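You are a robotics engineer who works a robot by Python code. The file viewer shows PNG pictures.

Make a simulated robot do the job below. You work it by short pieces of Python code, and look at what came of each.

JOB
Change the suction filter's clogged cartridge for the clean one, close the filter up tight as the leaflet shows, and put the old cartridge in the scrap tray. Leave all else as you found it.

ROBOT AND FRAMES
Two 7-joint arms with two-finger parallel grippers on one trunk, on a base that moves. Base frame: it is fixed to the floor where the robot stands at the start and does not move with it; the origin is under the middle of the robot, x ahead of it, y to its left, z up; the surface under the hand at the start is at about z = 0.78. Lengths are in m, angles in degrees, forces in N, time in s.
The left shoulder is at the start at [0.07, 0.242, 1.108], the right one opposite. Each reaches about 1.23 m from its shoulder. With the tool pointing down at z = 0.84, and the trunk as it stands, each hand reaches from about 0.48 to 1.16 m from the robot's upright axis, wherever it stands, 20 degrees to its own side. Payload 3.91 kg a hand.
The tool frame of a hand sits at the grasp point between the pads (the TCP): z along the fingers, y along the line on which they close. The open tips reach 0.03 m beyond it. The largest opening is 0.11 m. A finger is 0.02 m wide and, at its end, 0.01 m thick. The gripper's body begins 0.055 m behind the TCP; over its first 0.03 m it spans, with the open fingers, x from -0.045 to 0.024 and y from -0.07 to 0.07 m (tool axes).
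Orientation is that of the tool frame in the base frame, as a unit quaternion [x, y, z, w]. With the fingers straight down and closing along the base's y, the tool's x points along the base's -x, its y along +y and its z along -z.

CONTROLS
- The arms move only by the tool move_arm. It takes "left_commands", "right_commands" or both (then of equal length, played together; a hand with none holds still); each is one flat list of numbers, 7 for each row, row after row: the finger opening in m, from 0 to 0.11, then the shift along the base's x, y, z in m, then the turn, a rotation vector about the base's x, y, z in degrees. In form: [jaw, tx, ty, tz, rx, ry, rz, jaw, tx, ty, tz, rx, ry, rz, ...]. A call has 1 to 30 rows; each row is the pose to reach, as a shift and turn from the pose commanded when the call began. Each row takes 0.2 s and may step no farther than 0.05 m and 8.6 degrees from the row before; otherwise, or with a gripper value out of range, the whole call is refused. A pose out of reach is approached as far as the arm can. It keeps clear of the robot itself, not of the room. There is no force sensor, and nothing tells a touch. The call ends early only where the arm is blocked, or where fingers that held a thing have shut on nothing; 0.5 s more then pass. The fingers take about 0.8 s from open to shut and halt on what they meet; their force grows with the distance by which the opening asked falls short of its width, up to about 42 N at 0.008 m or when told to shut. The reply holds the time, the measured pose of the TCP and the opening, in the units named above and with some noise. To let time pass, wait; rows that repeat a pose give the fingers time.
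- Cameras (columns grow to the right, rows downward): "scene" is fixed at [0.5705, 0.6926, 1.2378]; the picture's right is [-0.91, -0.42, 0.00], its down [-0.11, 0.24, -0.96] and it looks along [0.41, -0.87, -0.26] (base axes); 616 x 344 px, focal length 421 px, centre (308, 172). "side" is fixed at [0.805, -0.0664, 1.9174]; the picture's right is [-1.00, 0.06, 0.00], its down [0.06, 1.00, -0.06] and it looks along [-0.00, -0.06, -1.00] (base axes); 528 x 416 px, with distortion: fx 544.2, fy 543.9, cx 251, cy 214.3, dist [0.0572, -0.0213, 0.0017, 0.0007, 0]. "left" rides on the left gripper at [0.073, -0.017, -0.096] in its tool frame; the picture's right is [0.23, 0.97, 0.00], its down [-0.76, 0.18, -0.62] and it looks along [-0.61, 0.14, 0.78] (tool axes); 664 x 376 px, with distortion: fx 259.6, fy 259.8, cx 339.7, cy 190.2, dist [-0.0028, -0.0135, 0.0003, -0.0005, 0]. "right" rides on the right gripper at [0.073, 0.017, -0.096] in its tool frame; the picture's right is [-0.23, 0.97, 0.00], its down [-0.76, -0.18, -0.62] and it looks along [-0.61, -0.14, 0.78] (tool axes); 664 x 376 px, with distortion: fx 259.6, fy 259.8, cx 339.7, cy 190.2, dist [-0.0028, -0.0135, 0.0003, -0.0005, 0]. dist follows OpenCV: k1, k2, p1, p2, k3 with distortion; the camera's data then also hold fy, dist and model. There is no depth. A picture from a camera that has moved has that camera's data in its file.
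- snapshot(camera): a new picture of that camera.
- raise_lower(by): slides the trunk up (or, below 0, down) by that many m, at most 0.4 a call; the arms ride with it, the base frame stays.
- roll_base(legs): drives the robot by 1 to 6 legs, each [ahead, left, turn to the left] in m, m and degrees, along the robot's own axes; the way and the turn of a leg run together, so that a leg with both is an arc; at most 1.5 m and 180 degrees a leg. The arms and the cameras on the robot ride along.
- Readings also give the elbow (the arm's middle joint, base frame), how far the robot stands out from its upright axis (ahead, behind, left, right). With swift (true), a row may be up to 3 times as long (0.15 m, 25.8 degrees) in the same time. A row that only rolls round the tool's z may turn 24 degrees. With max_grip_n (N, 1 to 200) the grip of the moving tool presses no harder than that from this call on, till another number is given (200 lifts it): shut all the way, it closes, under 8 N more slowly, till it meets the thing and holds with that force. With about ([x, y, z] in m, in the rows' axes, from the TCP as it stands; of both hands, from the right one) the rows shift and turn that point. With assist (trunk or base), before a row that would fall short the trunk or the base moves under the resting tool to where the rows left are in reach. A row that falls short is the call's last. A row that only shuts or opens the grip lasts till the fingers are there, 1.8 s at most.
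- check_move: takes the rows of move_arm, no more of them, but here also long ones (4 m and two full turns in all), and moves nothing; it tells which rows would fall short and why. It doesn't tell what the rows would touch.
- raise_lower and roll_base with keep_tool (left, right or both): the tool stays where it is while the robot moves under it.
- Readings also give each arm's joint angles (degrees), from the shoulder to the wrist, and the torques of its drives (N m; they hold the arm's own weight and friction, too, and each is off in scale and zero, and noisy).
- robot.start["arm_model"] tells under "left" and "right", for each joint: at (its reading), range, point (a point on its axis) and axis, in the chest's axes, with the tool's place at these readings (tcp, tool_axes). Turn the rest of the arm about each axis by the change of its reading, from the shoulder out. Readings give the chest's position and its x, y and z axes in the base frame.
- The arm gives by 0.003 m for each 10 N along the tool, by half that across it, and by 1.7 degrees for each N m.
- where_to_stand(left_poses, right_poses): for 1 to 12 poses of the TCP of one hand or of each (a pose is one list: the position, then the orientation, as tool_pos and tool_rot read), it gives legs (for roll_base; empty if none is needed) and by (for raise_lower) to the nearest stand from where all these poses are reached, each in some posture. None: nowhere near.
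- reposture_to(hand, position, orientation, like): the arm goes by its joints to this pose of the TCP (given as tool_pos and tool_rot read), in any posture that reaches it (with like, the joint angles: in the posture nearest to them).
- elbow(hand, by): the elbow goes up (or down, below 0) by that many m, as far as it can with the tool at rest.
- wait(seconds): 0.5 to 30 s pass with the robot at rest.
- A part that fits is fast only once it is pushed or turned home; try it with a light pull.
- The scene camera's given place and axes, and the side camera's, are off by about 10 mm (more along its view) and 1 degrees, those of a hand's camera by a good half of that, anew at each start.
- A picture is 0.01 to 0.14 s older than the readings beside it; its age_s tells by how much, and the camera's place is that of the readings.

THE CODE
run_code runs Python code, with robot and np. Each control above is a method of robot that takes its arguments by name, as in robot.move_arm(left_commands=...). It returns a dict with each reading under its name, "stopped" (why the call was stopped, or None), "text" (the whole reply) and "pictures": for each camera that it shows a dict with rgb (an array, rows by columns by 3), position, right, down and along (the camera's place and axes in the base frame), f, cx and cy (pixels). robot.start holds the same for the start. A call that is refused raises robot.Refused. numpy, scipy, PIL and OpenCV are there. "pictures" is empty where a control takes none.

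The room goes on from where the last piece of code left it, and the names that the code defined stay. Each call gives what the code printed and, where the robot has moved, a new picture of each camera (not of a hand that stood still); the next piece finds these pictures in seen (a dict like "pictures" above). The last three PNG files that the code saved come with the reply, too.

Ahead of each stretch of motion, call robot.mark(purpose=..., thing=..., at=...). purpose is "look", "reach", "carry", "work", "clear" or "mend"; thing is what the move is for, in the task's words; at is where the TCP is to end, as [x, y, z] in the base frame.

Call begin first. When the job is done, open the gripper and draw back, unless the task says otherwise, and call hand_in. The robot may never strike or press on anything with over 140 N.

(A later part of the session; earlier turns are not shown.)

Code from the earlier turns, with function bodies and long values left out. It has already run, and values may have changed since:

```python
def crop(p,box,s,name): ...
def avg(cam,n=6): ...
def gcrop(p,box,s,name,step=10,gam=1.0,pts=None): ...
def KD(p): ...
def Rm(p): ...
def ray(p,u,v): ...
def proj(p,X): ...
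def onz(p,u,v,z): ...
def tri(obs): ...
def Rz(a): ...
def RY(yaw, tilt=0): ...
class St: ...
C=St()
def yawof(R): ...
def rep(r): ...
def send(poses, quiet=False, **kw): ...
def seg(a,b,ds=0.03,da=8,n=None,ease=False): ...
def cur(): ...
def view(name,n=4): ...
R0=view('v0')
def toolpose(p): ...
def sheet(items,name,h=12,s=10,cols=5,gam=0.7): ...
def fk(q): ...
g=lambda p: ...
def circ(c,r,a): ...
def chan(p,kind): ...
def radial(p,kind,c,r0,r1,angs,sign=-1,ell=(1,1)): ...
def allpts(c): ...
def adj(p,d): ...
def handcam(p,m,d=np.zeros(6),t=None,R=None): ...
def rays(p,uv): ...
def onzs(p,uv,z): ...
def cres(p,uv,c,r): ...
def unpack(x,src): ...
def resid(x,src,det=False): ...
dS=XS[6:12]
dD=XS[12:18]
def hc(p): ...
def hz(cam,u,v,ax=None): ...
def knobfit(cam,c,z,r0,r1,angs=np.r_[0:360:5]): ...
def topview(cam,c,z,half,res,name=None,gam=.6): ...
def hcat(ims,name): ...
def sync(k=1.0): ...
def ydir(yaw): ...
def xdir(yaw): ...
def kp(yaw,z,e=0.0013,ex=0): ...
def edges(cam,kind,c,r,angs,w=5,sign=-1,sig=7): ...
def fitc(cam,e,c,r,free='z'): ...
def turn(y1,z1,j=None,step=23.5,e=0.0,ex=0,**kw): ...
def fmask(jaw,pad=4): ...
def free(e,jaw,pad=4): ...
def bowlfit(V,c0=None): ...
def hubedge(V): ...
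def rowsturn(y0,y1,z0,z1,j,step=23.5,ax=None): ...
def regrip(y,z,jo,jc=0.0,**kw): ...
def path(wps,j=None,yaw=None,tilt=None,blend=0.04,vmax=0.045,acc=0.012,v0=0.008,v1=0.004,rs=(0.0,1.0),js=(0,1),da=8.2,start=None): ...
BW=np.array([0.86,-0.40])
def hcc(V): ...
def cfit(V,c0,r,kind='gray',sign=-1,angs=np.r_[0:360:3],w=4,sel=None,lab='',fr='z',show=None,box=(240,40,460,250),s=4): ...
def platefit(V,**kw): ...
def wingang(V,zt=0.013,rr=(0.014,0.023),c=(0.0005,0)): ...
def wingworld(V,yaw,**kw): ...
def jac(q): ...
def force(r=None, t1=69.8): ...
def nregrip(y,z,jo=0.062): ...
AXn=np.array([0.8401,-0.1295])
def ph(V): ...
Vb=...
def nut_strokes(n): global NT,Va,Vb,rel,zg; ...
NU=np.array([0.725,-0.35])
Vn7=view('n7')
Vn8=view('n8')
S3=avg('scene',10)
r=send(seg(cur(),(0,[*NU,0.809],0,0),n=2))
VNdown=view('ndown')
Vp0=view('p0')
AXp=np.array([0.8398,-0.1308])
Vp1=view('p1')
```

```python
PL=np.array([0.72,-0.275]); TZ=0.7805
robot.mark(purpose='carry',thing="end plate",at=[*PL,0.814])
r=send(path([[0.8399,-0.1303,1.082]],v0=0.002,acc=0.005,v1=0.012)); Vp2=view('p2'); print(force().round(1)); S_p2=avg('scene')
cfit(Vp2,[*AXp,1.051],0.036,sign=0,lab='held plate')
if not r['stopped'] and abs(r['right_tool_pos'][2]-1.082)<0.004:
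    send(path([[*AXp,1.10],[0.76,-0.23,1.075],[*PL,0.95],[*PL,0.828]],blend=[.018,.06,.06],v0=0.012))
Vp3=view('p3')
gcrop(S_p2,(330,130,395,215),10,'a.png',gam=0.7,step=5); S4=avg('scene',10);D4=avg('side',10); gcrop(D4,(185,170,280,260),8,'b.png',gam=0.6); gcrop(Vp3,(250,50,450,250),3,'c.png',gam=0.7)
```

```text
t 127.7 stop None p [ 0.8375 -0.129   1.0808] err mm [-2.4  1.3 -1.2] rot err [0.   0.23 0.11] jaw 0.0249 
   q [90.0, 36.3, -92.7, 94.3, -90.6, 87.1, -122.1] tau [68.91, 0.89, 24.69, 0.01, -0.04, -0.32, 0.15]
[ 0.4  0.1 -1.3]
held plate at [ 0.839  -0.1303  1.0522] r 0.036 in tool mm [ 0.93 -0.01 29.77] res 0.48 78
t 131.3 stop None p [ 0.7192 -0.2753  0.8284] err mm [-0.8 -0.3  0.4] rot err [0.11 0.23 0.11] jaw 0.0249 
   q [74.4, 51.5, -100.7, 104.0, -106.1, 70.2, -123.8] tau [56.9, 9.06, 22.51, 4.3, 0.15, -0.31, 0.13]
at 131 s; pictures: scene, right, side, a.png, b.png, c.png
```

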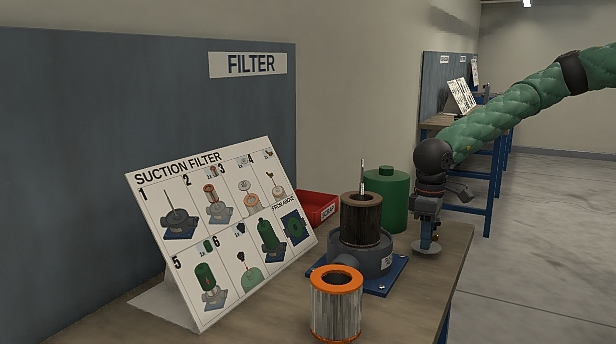

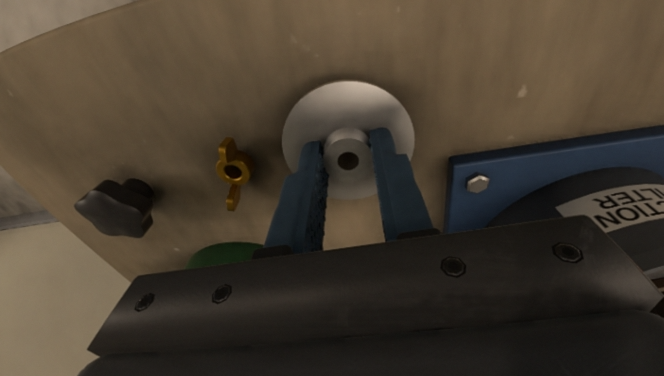

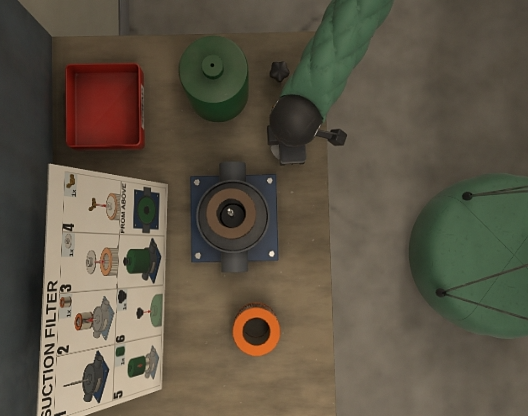

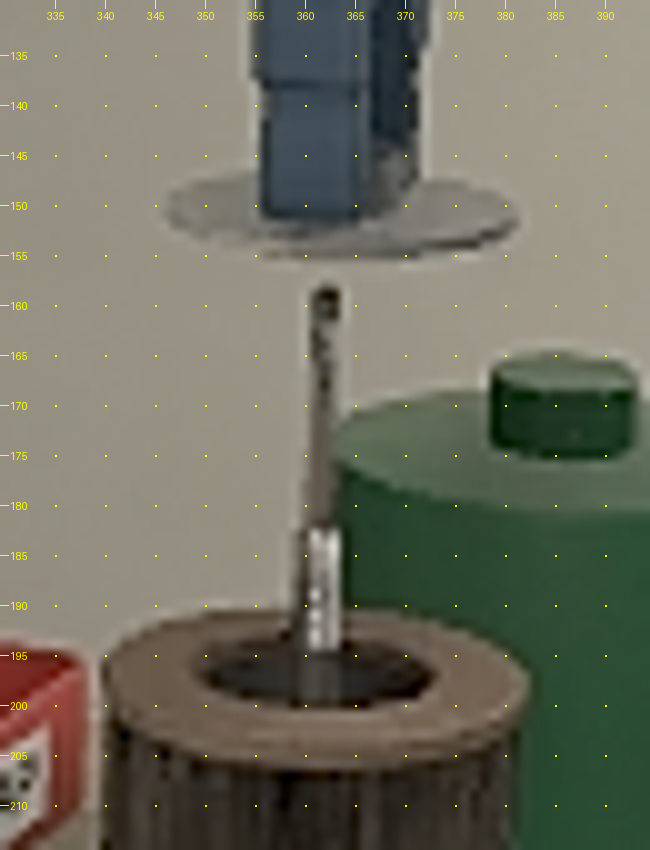

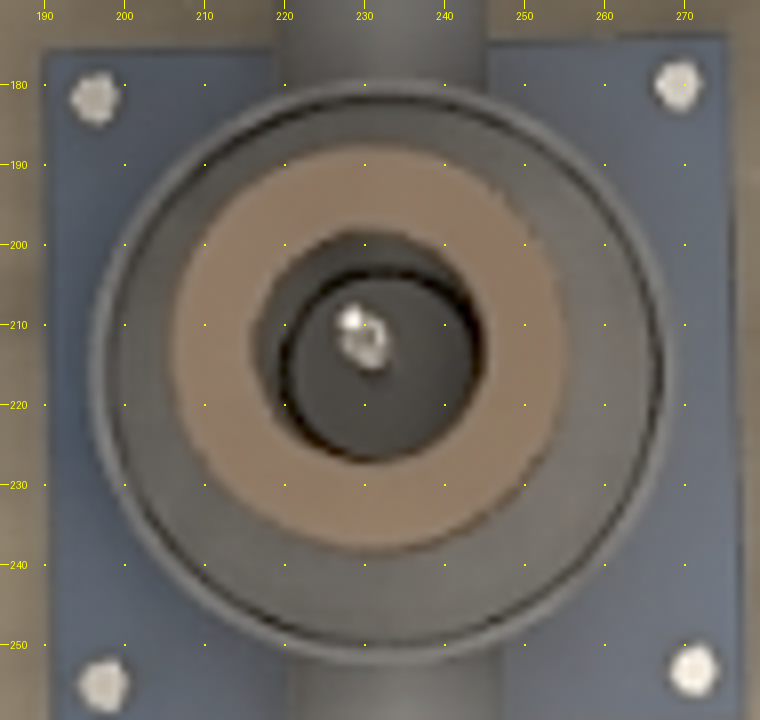

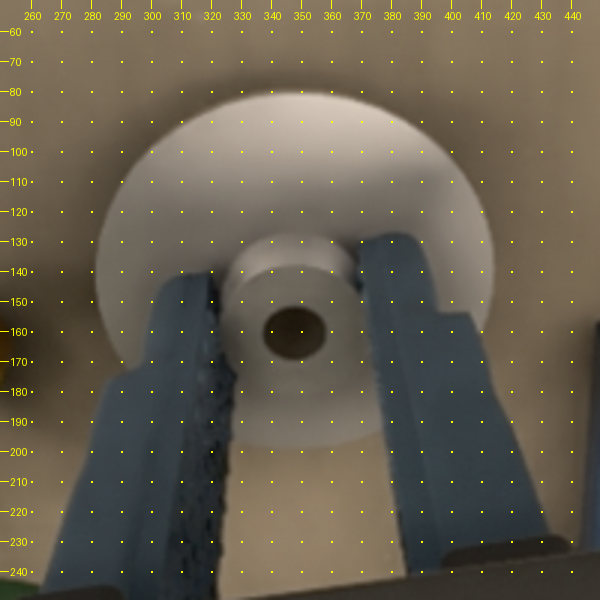

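```python
cD4=adj(D4,dD);cS4=adj(S4,dS)
for lab,obs in {'tray NL rim':[(cD4,138,144),(hc(R0),410.5,208.5)],'tray NR rim':[(cD4,137,64.5),(hc(R0),344,217)]}.items(): print(lab,tri(obs))
print([onz(cD4,u,v,0.835) for u,v in [(66,64),(139,63),(139,146),(66,146)]])
r=send(seg(cur(),(0,[*PL,0.8138],0,0),n=3,ease=True))
robot.mark(purpose='clear',thing="end plate",at=[*PL,0.814])
send([(0.046,C.p.copy(),0,0)]); VPdown=view('pdown'); cfit(VPdown,[*PL,0.783],0.036,sign=0,lab='plate on bench')
TH=30; zt=RY(-180,TH).apply([0,0,1])
def G2T(g): return np.array(g,float)-0.02*zt
AXc=np.array([0.8400,-0.1300])
robot.mark(purpose='reach',thing="clogged cartridge",at=list(G2T([*AXc,0.925])))
ps=path([[*PL,0.97],[0.77,-0.17,1.085],G2T([AXc[0]-0.012,AXc[1],1.06]),G2T([AXc[0]-0.004,AXc[1],0.985])],j=0.11,yaw=-180,tilt=TH,blend=[.06,.04,.03],rs=(.28,.85),js=(.15,.6))
print(len(ps)); 
for p in ps[::2]: print(np.round(p[0],3),p[1],round(p[2]),round(p[3]))
gcrop(VPdown,(250,50,450,250),3,'c.png',gam=0.7)
```

```text
tray NL rim (array([ 1.0235, -0.2891,  0.8254]), [array([0.1, 0.2]), array([-0.1,  0.1])])
tray NR rim (array([ 1.0172, -0.4527,  0.8259]), [array([0.1, 0.3]), array([-0.2,  0.1])])
[array([ 1.1586, -0.4594,  0.835 ]), array([ 1.0113, -0.4531,  0.835 ]), array([ 1.0199, -0.2833,  0.835 ]), array([ 1.166, -0.292,  0.835])]
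t 132.2 stop None p [ 0.72   -0.2749  0.8172] err mm [0.  0.1 3.4] rot err [0.11 0.23 0.  ] jaw 0.0249 
   q [73.6, 51.0, -100.8, 103.1, -106.5, 69.5, -124.0] tau [48.22, 7.73, 17.16, 3.47, 0.17, -0.34, 0.1]
t 132.7 stop None p [ 0.7206 -0.275   0.8177] err mm [0.6 0.  3.9] rot err [0.   0.11 0.  ] jaw 0.0457 
   q [73.6, 51.0, -100.8, 103.2, -106.7, 69.6, -123.8] tau [48.34, 9.6, 15.97, 2.83, -0.01, -0.35, 0.2]
plate on bench at [ 0.7198 -0.2777  0.7829] r 0.036 in tool mm [ 0.19 -2.65 30.91] res 0.09 79
30
0.046 [ 0.72   -0.275   0.8275] 0 0
0.049 [ 0.72  -0.275  0.889] 0 0
0.068 [ 0.7218 -0.2711  0.9461] -7 1
0.075 [ 0.7248 -0.2649  0.9668] -23 4
0.082 [ 0.7292 -0.2556  0.9861] -39 6
0.089 [ 0.7349 -0.2438  1.0035] -55 9
0.096 [ 0.7414 -0.2301  1.0192] -70 12
0.103 [ 0.7481 -0.216   1.0346] -86 14
0.11 [ 0.7548 -0.202   1.05  ] -102 17
0.11 [ 0.7619 -0.1878  1.0649] -118 20
0.11 [ 0.7722 -0.1724  1.0764] -133 22
0.11 [ 0.7864 -0.1568  1.0815] -149 25
0.11 [ 0.8028 -0.1428  1.0788] -165 27
0.11 [ 0.8173 -0.1318  1.0634] -180 30
0.11 [ 0.825  -0.13    1.0115] -180 30
at 133 s; pictures: scene, right, side, c.png
```

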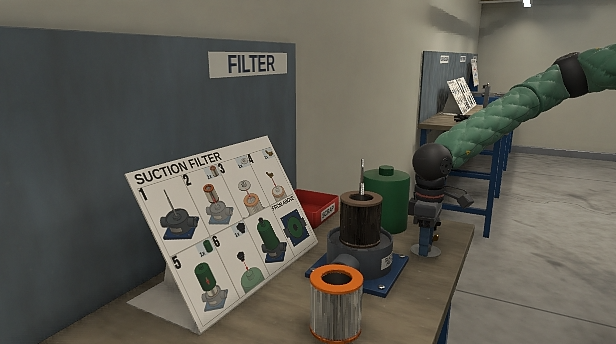

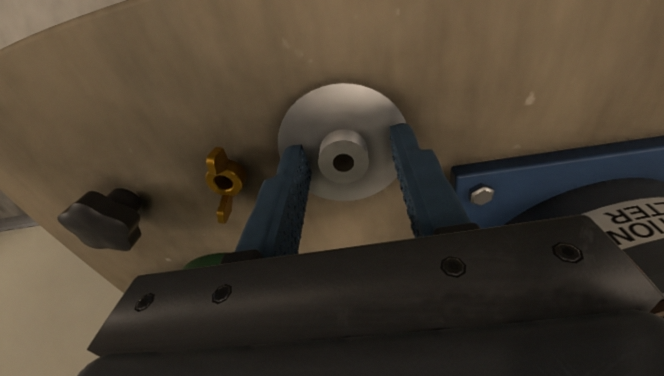

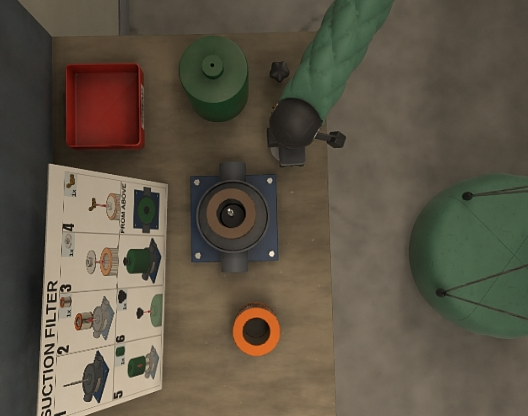

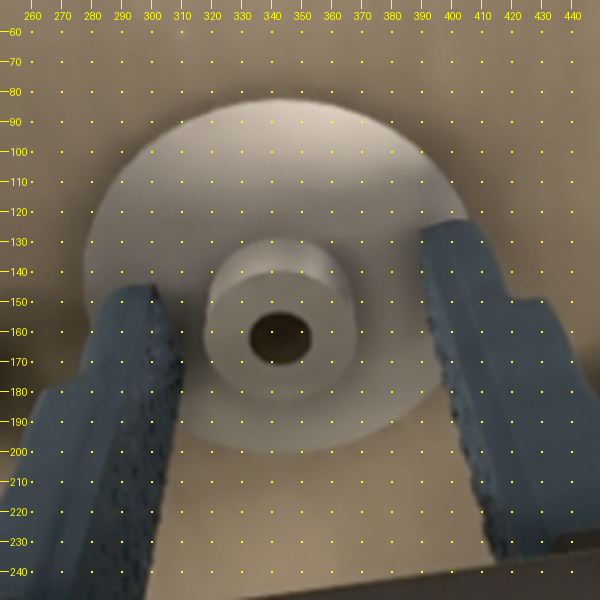

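```python
PLd=np.array([0.7203,-0.2775])
def boxpts(x,y,z,d=0.005):
    g=[np.linspace(a,b,max(2,int(abs(b-a)/d)+1)) for a,b in (x,y,z)]; return np.array(np.meshgrid(*g)).reshape(3,-1).T
BODY=np.vstack([boxpts((-.045,.024),(-.07,.07),(-.085,-.055)),boxpts((-.045,.03),(-.07,.07),(-.12,-.085)),boxpts((-.045,.045),(-.045,.045),(-.24,-.12),.01)])
CAMB=boxpts((.06,.105),(-.005,.042),(-.135,-.085))
def fing(j): return np.vstack([boxpts((-.01,.01),(s*j/2,s*(j/2+.014)),(-.055,.031),.004) for s in (-1,1)])
OBS={'rod':(AXc,.005,.85,1.035),'base':(AXc,.073,.78,.863),'cart':(AXc,.046,.85,.951),'bowl':(BW,.065,.78,.935),'bhub':(BW,.02,.9,.953),'new':(np.array([.807,.093]),.046,.78,.879)}
def cd(X,o):
    c,r,z0,z1=o; dr=np.hypot(X[:,0]-c[0],X[:,1]-c[1])-r; dz=np.maximum(X[:,2]-z1,z0-X[:,2])
    return np.where((dr<0)&(dz<0),np.maximum(dr,dz),np.hypot(np.maximum(dr,0),np.maximum(dz,0))).min()
def clear(ps,obs=None,extra=None):
    res={}; prev=cur(); dense=[]
    for p in ps: dense+=seg(prev,p,n=3); prev=p
    for i,(j,p,y,t) in enumerate(dense):
        R=RY(y,t); parts={'body':BODY,'cam':CAMB,'fing':fing(max(j,0.018))}
        if extra is not None: parts={'body':BODY,'cam':CAMB,'load':extra}
        for pn,Pt in parts.items():
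            X=R.apply(Pt)+p
            for on in (obs or OBS):
                d=cd(X,OBS[on])
                if d<res.get((pn,on),(0.04,))[0]: res[pn,on]=(round(float(d),4),i//3)
    print(len(ps),res)
clear(ps+seg(ps[-1],(0.11,G2T([*AXc,0.925]),-180,TH),n=4))
def chk(ps):
    rows=[]
    for j,p,yaw,tilt in ps[:30]: rows+=[float(j)]+list(map(float,np.array(p)-C.p))+list(map(float,(RY(yaw,tilt)*C.R.inv()).as_rotvec(degrees=True)))
    print(robot.check_move(right_commands=rows)['text'])
chk(ps)
```

```text
34 {('body', 'base'): (0.0346, 0), ('fing', 'cart'): (0.009, 31), ('body', 'rod'): (0.0117, 33), ('cam', 'rod'): (0.0109, 33), ('body', 'cart'): (0.0296, 33)}
every row is in reach
at 133 s; pictures: scene, side
```

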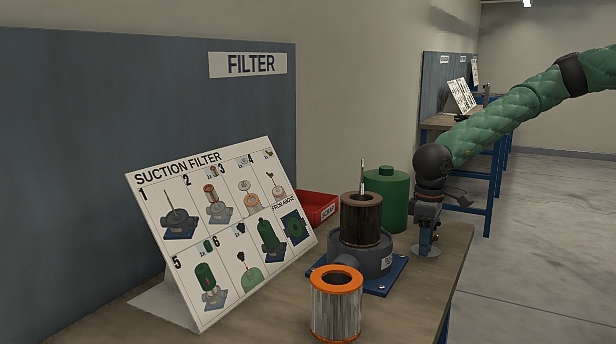

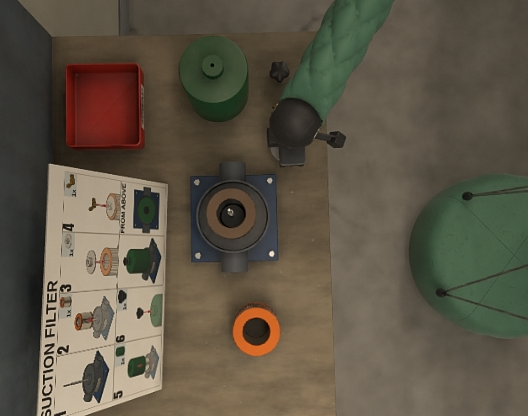

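```python
robot.mark(purpose='reach',thing="clogged cartridge",at=list(G2T([*AXc,0.925])))
send(ps); Vc0=view('c0'); Sx=avg('scene')
gcrop(Sx,(300,90,450,260),6,'a.png',gam=0.7); gcrop(Vc0,(220,30,480,260),4,'b.png',gam=0.7)
```

```text
t 139.1 stop None p [ 0.8258 -0.1295  1.0019] err mm [-0.2  0.5 -0.4] rot err [ 0.14 -0.02 -0.08] jaw 0.1099 
   q [79.5, 41.5, -91.4, 108.1, -129.4, 73.8, 72.9] tau [61.95, 4.01, 24.46, 2.87, -0.4, -0.39, 0.14]
at 139 s; pictures: scene, right, side, a.png, b.png
```

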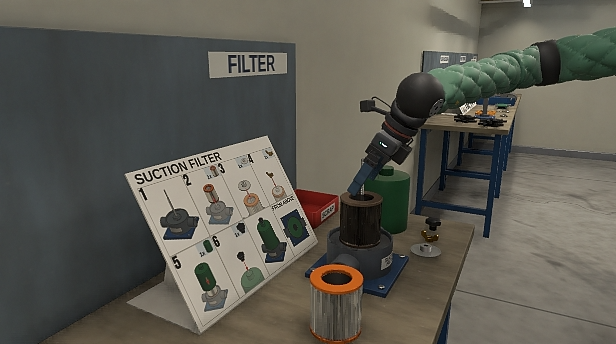

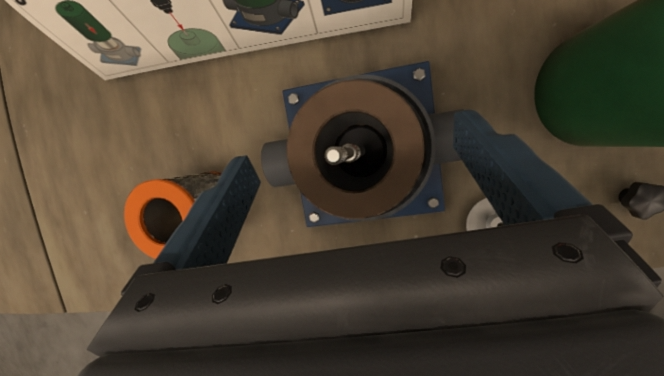

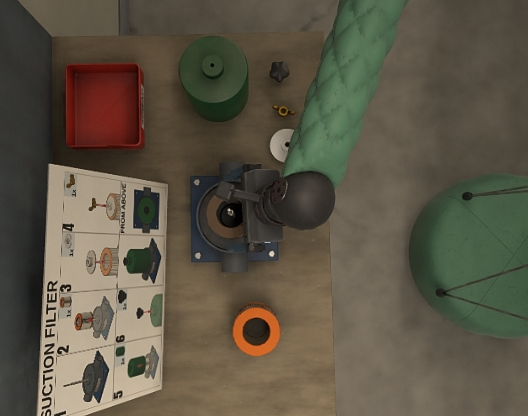

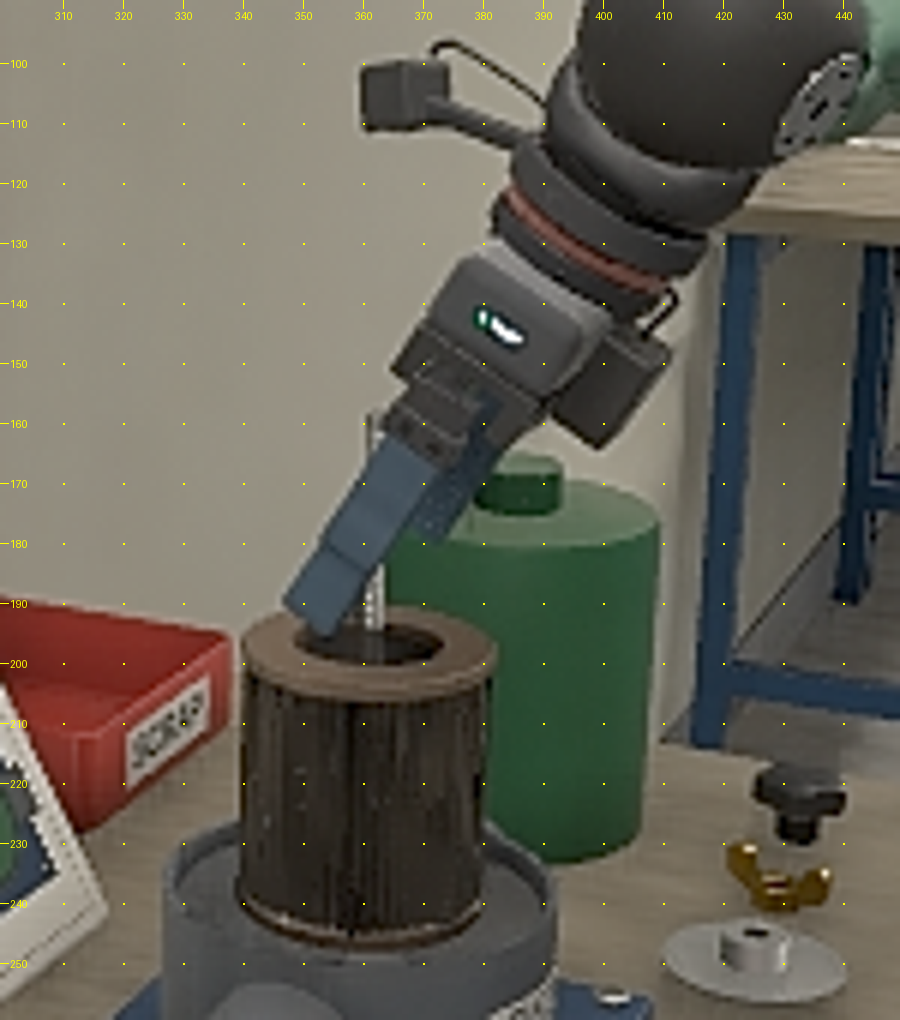

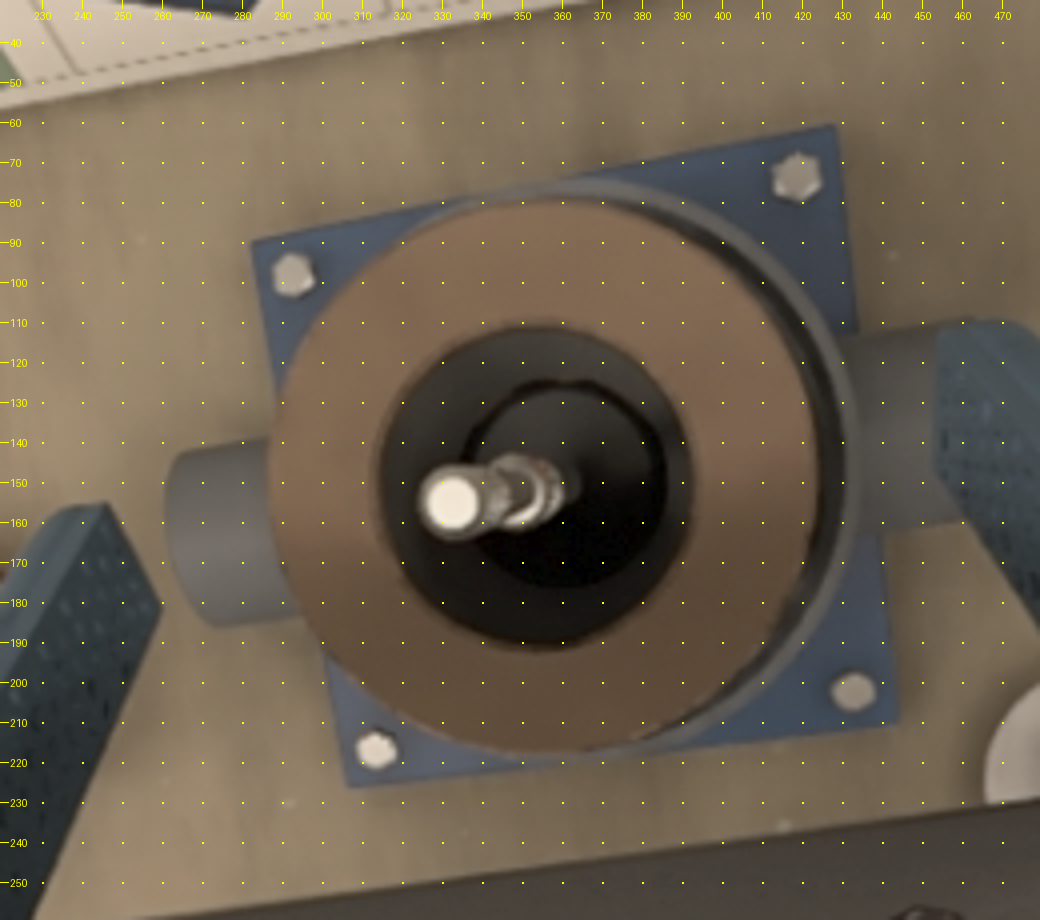

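```python
x=cfit(Vc0,[*AXc,0.950],0.0455,kind='orange',lab='old outer'); cfit(Vc0,[*AXc,0.950],0.0258,kind='orange',sign=1,lab='old inner')
print('rod',onz(hcc(Vc0),332.4,155,1.034))
send(path([G2T([*AXc,0.925])],acc=0.008)); Vc1=view('c1'); x=cfit(Vc1,[*AXc,0.950],0.0455,kind='orange',lab='old outer',w=6)
gcrop(Vc1,(220,30,480,280),3,'b.png',gam=0.7)
if abs(x[1]-AXc[1])<0.0025:
    send([(0.0,C.p+[0,x[1]-AXc[1],0],-180,TH)],max_grip_n=30); Vc2=view('c2'); cfit(Vc2,[*AXc,0.950],0.0455,kind='orange',lab='old outer',w=6); GOLD=C.p.copy()
    gcrop(Vc2,(220,30,480,280),3,'c.png',gam=0.7)
Sx=avg('scene');gcrop(Sx,(310,110,440,260),6,'a.png',gam=0.7)
```

```text
old outer at [ 0.8401 -0.1302  0.9459] r 0.0455 in tool mm [-16.04   0.17  55.93] res 0.19 120
old inner at [ 0.84   -0.1304  0.9485] r 0.0258 in tool mm [-14.75   0.38  53.62] res 0.15 120
rod [ 0.8403 -0.1303  1.034 ]
t 140.5 stop None p [ 0.8304 -0.1304  0.9412] err mm [ 0.4 -0.4 -1.1] rot err [ 0.14 -0.02 -0.08] jaw 0.1099 
   q [76.1, 40.5, -93.3, 105.5, -133.3, 70.2, 73.9] tau [62.53, 5.08, 24.19, 4.17, -0.56, -0.36, 0.19]
old outer at [ 0.8405 -0.1304  0.9465] r 0.0455 in tool mm [11.17  0.38  1.68] res 0.46 79
t 142.0 stop None p [ 0.8292 -0.131   0.9409] err mm [-0.8 -0.6 -1.4] rot err [ 0.25  0.2  -0.05] jaw 0.0897 
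   q [76.1, 40.6, -93.2, 105.4, -133.0, 70.2, 73.7] tau [63.68, 5.43, 24.85, 4.34, -0.69, -0.34, 0.23]
old outer at [ 0.8402 -0.1306  0.9465] r 0.0455 in tool mm [10.93  0.22  1.47] res 0.6 66
at 142 s; pictures: scene, right, side, b.png, c.png, a.png
```

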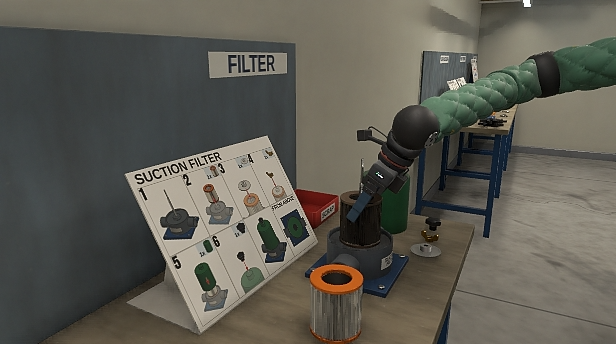

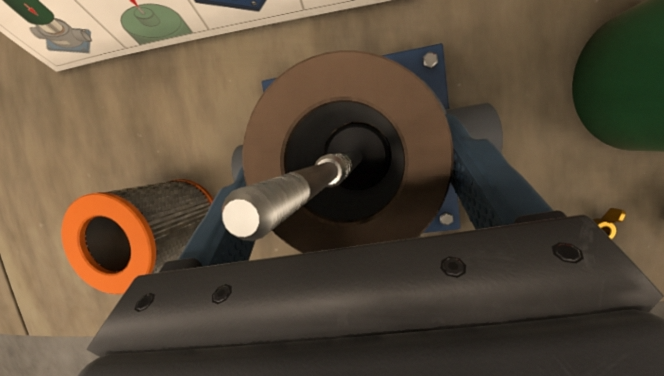

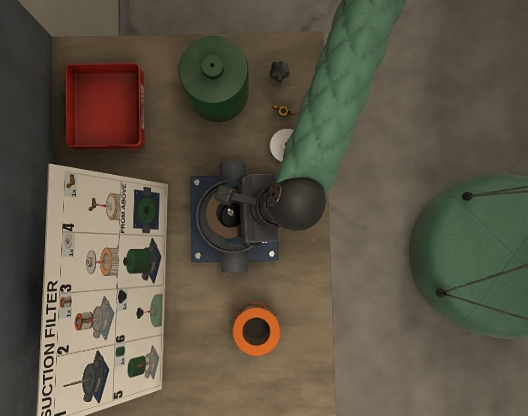

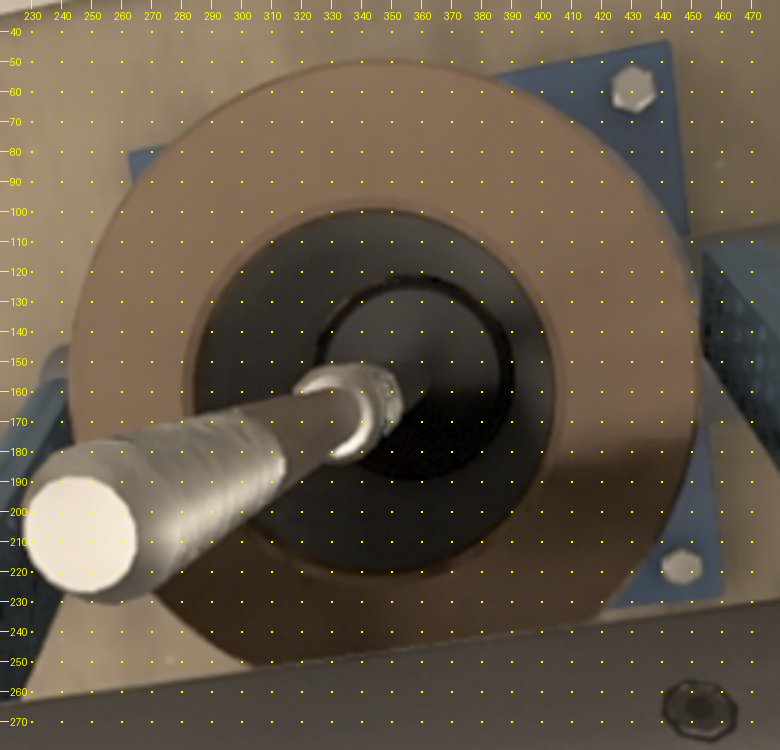

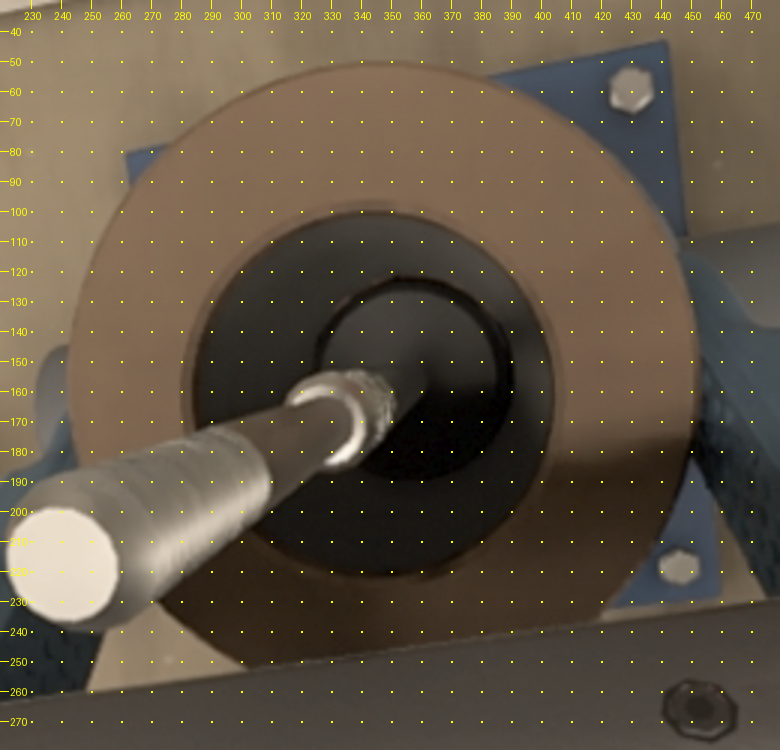

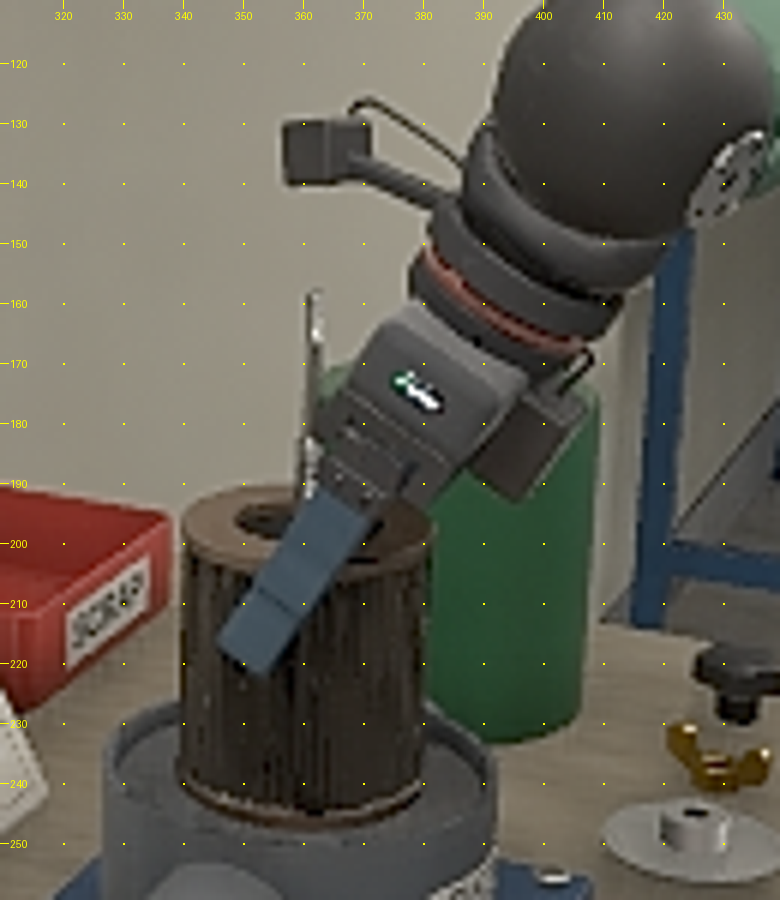

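```python
TR=np.array([1.089,-0.375])
robot.mark(purpose='carry',thing="clogged cartridge",at=list(G2T([*TR,0.857])))
r=send(path([GOLD+[0,0,0.04]],v0=0.002,acc=0.005,v1=0.012)); Vc3=view('c3'); x=cfit(Vc3,[*AXc,0.9865],0.0455,kind='orange',lab='old outer',w=6)
if abs(x[2]-0.9865)<0.004 and not r['stopped']:
    ps=path([G2T([*AXc,1.145]),G2T([1.0,-0.295,1.135]),G2T([*TR,1.02]),G2T([*TR,0.868])],blend=[.025,.06,.06],v0=0.012,acc=0.009)
    chk(ps); send(ps)
Vc4=view('c4'); S5=avg('scene',8); D5=avg('side',8)
gcrop(S5,(290,150,420,290),7,'a.png',gam=0.7); gcrop(D5,(185,170,280,260),8,'b.png',gam=0.6)
```

```text
t 143.2 stop None p [ 0.8296 -0.1314  0.9824] err mm [-0.4 -1.   0.1] rot err [ 0.14  0.34 -0.08] jaw 0.0897 
   q [78.1, 41.2, -91.5, 107.0, -130.3, 72.8, 72.7] tau [63.96, 4.2, 25.1, 3.2, -0.78, -0.4, 0.15]
old outer at [ 0.8406 -0.1308  0.9847] r 0.0455 in tool mm [10.34  0.43  3.27] res 0.64 69
every row is in reach
t 147.8 stop None p [ 1.0781 -0.3735  0.8834] err mm [-0.9  1.5 -1.9] rot err [ 0.08 -0.02  0.14] jaw 0.0897 
   q [73.2, 36.1, -87.0, 58.6, -113.4, 49.4, 30.3] tau [77.54, 8.2, 21.0, 1.92, -0.18, -0.65, 0.14]
at 148 s; pictures: scene, right, side, a.png, b.png
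```

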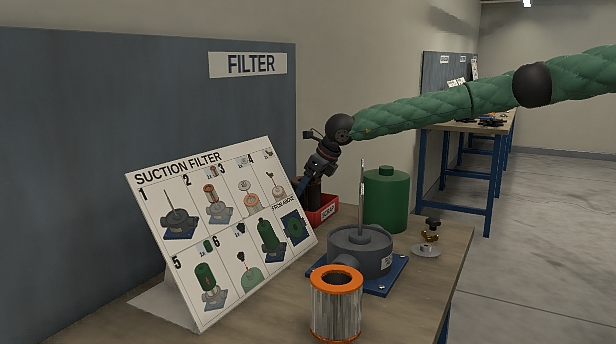

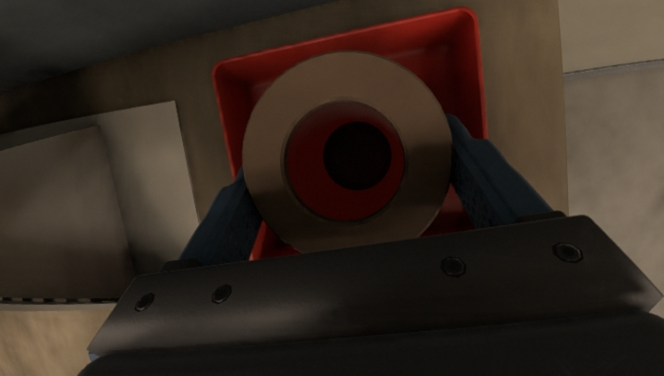

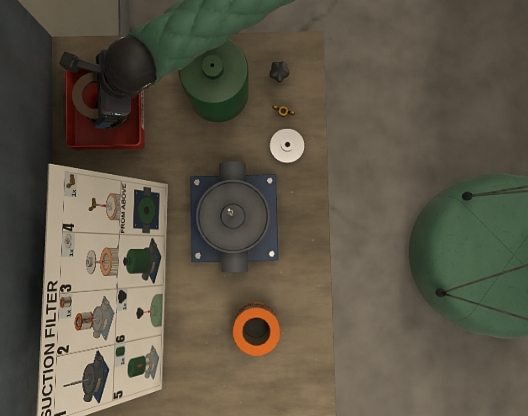

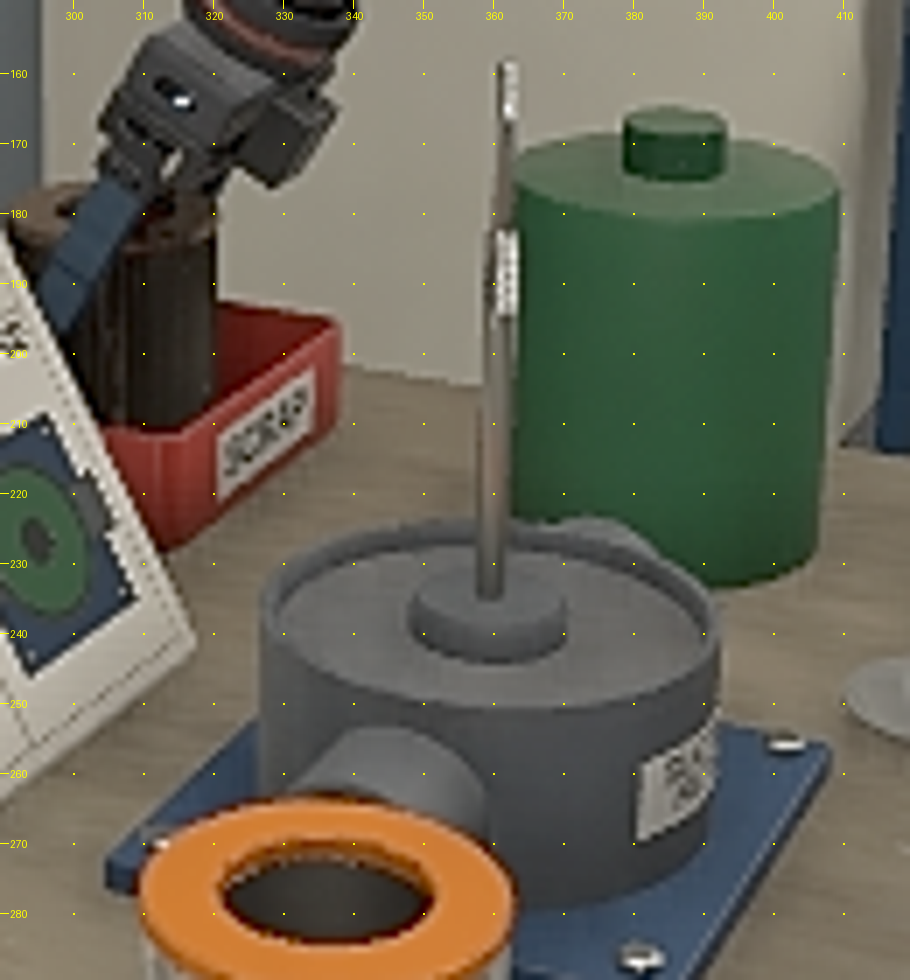

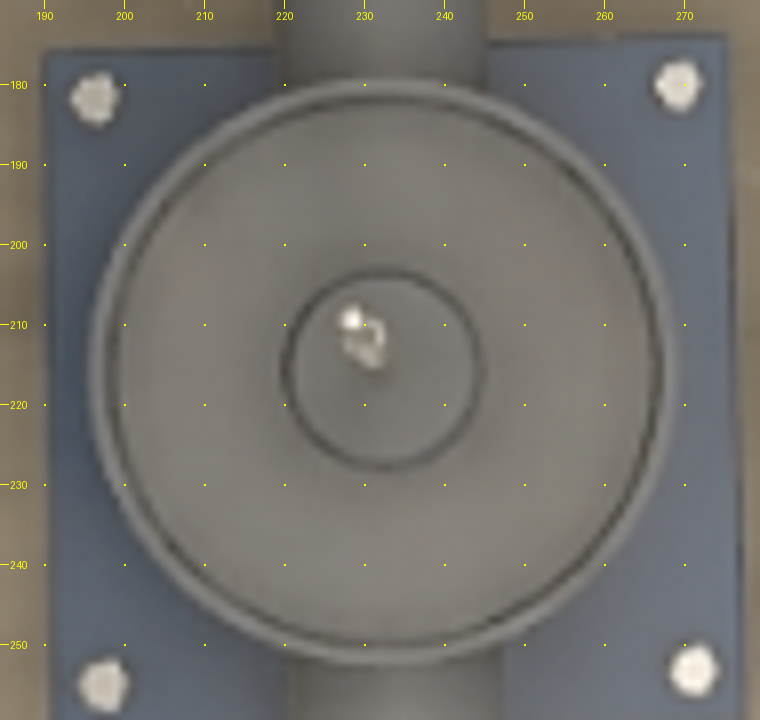

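```python
t0=C.last['right_joint torques'][0]
r=send(seg(cur(),(0,G2T([*TR,0.857]),-180,TH),n=3,ease=True)); print(r['right_joint torques'][0]-t0)
```

```text
t 148.8 stop None p [ 1.078  -0.3752  0.8755] err mm [-1.  -0.2  1.2] rot err [ 0.14 -0.02 -0.08] jaw 0.0897 
   q [72.6, 35.5, -86.8, 57.5, -113.1, 48.9, 29.6] tau [70.69, 7.06, 17.91, 2.11, 0.05, -0.56, 0.09]
-6.8500000000000085
at 149 s; pictures: scene, right, side
```

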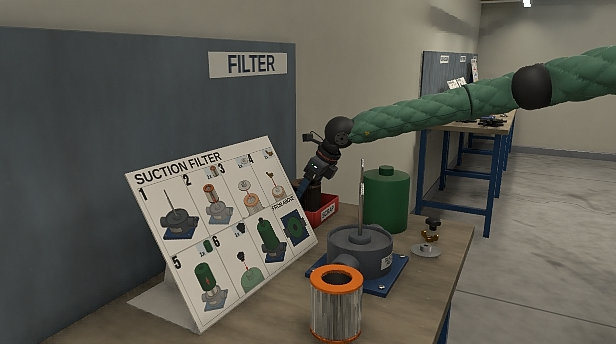

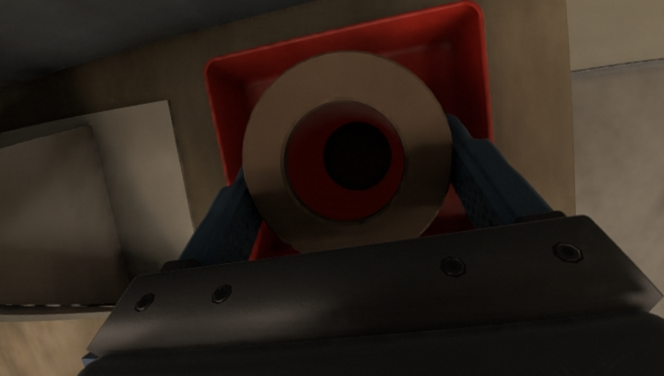

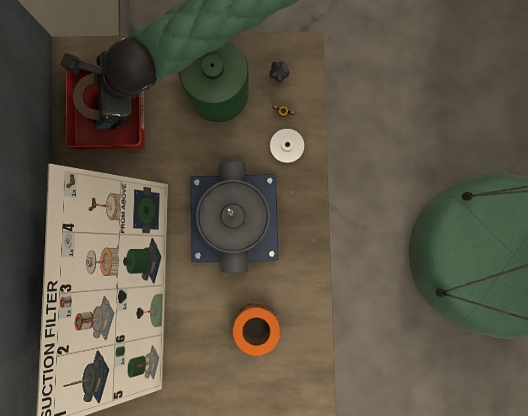

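```python
NC=np.array([0.8068,0.0928])
robot.mark(purpose='clear',thing="clogged cartridge",at=list(C.p))
send([(0.11,C.p+[0,0,0.001],-180,TH)])
OBS['old']=(TR,.046,.78,.885); OBS['leaf']=(np.array([1.15,-0.2]),.04,.78,1.03)
ps=path([[1.06,-0.375,1.0],[0.95,-0.24,1.12],[0.81,0.04,1.11],G2T([*NC,1.0]),G2T([*NC,0.915])],blend=[.06,.08,.07,.05])
clear(ps,['rod','base','bowl','bhub','new','old','leaf']); chk(ps)
robot.mark(purpose='reach',thing="clean cartridge",at=list(G2T([*NC,0.853])))
send(ps); Vd0=view('d0')
x=cfit(Vd0,[*NC,0.877],0.0455,kind='orange',lab='new outer',w=7,show='a.png'); cfit(Vd0,x,0.0258,kind='orange',sign=1,lab='new inner')
```

```text
t 149.9 stop None p [ 1.0794 -0.3751  0.8727] err mm [ 0.4 -0.1 -2.6] rot err [ 0.14 -0.02 -0.08] jaw 0.1096 
   q [72.6, 35.5, -86.8, 57.4, -113.0, 48.8, 29.5] tau [74.68, 7.82, 19.74, 2.09, -0.08, -0.57, 0.15]
22 {('body', 'old'): (0.0328, 0), ('fing', 'old'): (0.009, 0), ('fing', 'new'): (0.0232, 21)}
every row is in reach
t 155.2 stop None p [0.7971 0.0919 0.9317] err mm [ 0.3 -0.9 -0.6] rot err [ 0.03 -0.02 -0.11] jaw 0.1096 
   q [76.4, 19.8, -95.3, 99.1, -135.1, 78.6, 86.1] tau [67.31, -0.07, 24.24, 4.48, -0.56, -0.3, 0.13]
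new outer at [0.807  0.0923 0.8756] r 0.0455 in tool mm [-19.53   0.49  54.25] res 0.1 120
new inner at [0.8069 0.092  0.8773] r 0.0258 in tool mm [-18.75   0.79  52.68] res 0.2 120
at 155 s; pictures: scene, right, side, a.png
```

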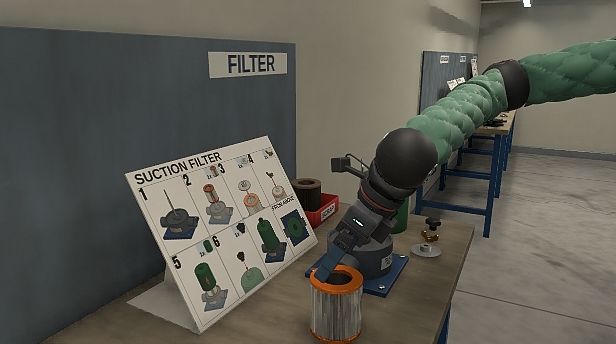

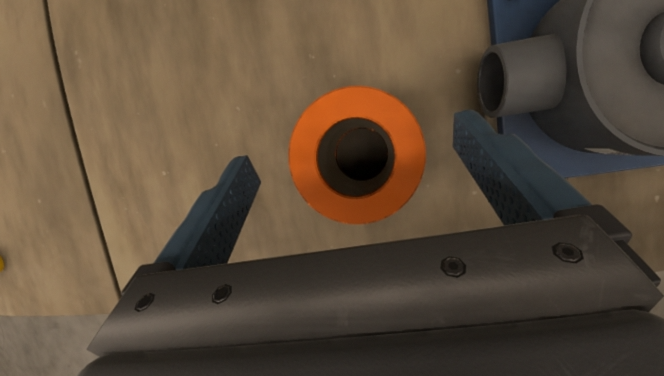

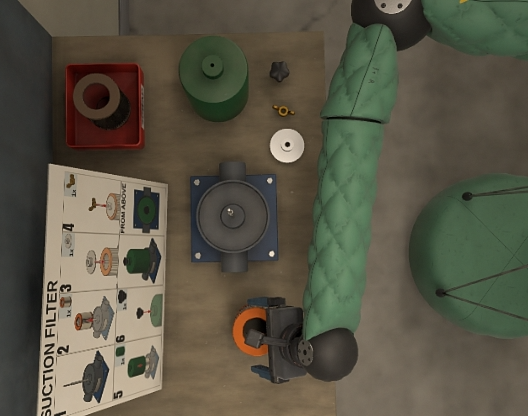

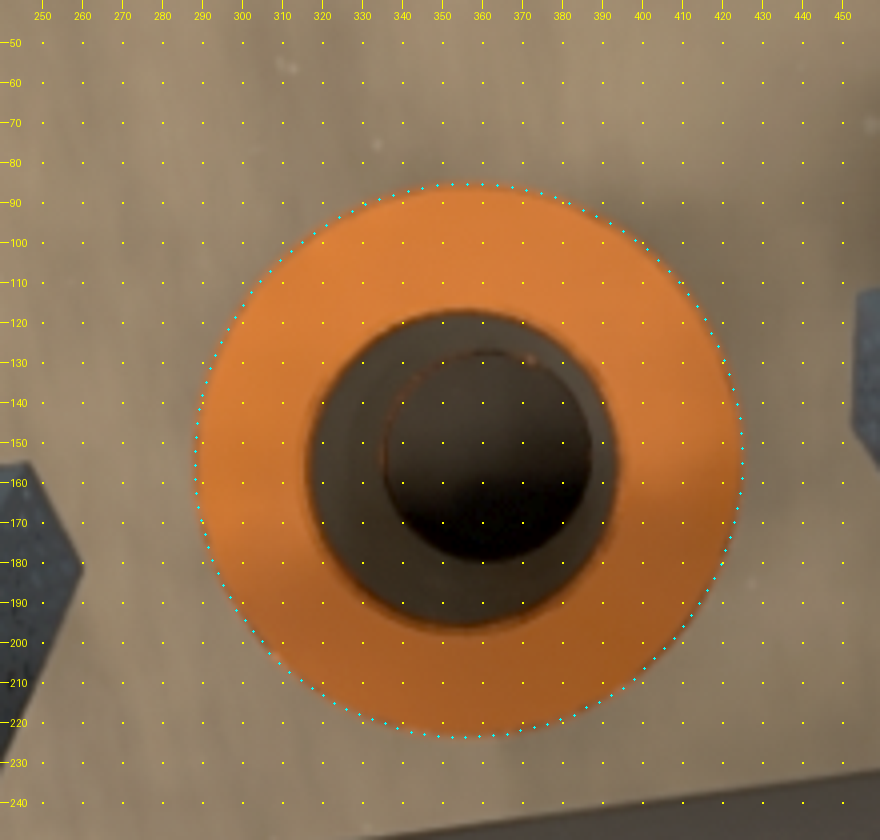

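```python
NC=np.array([0.8068,0.0922])
send(path([G2T([*NC,0.8547])],acc=0.008)+[(0.0,G2T([*NC,0.8547]),-180,TH)],max_grip_n=30); Vd1=view('d1')
x=cfit(Vd1,[*NC,0.876],0.0455,kind='orange',lab='new outer',w=6); cfit(Vd1,x,0.0258,kind='orange',sign=1,lab='new inner',w=6); cfit(Vc4,[*TR,0.890],0.0455,kind='green',sign=0,lab='old outer',w=6)
gcrop(Vd1,(220,30,480,280),3,'a.png',gam=0.7)
if 0.087<C.last['right_grip_width']<0.093:
    robot.mark(purpose='carry',thing="clean cartridge",at=list(GOLD))
    ps=path([G2T([*NC,0.98]),G2T([0.82,0.01,1.14]),G2T([*AXc,1.15]),G2T([*AXc,1.118])],blend=[.06,.06,.022],acc=0.009,v0=0.004)
    aa=np.r_[0:360:10]; load=RY(-180,TH).inv().apply(np.vstack([circ([0,0,z],r,aa) for z in (-.073,-.04,0,.025) for r in (.026,.0455)]))+[0,0,.02]
    clear(ps,['rod','base'],extra=load); send(ps); Vd2=view('d2')
    gcrop(Vd2,(300,100,420,220),7,'b.png',gam=0.5); gcrop(avg('scene'),(310,60,440,260),5,'c.png',gam=0.7)
```

```text
t 157.7 stop None p [0.7947 0.0913 0.8708] err mm [-2.1 -0.9 -1.2] rot err [-0.11  0.34 -0.03] jaw 0.0886 
   q [72.6, 19.2, -96.9, 96.3, -138.9, 75.8, 86.5] tau [67.6, 0.5, 24.15, 5.58, -0.52, -0.32, 0.11]
new outer at [0.8083 0.0926 0.8765] r 0.0455 in tool mm [12.19 -0.39  1.87] res 0.31 66
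new inner at [0.8081 0.0925 0.8776] r 0.0258 in tool mm [12.61 -0.28  0.85] res 0.42 120
old outer at [ 1.0891 -0.3747  0.8914] r 0.0455 in tool mm [11.81 -0.32 -0.2 ] res 0.18 64
15 {('load', 'rod'): (0.0233, 14)}
t 161.7 stop None p [ 0.8303 -0.1304  1.1334] err mm [ 0.3 -0.4 -1.9] rot err [-0.    0.34 -0.  ] jaw 0.0886 
   q [86.9, 42.1, -86.0, 109.7, -119.7, 81.1, 69.1] tau [64.74, 2.44, 25.58, 1.28, -0.69, -0.38, 0.22]
at 162 s; pictures: scene, right, side, a.png, b.png, c.png
```

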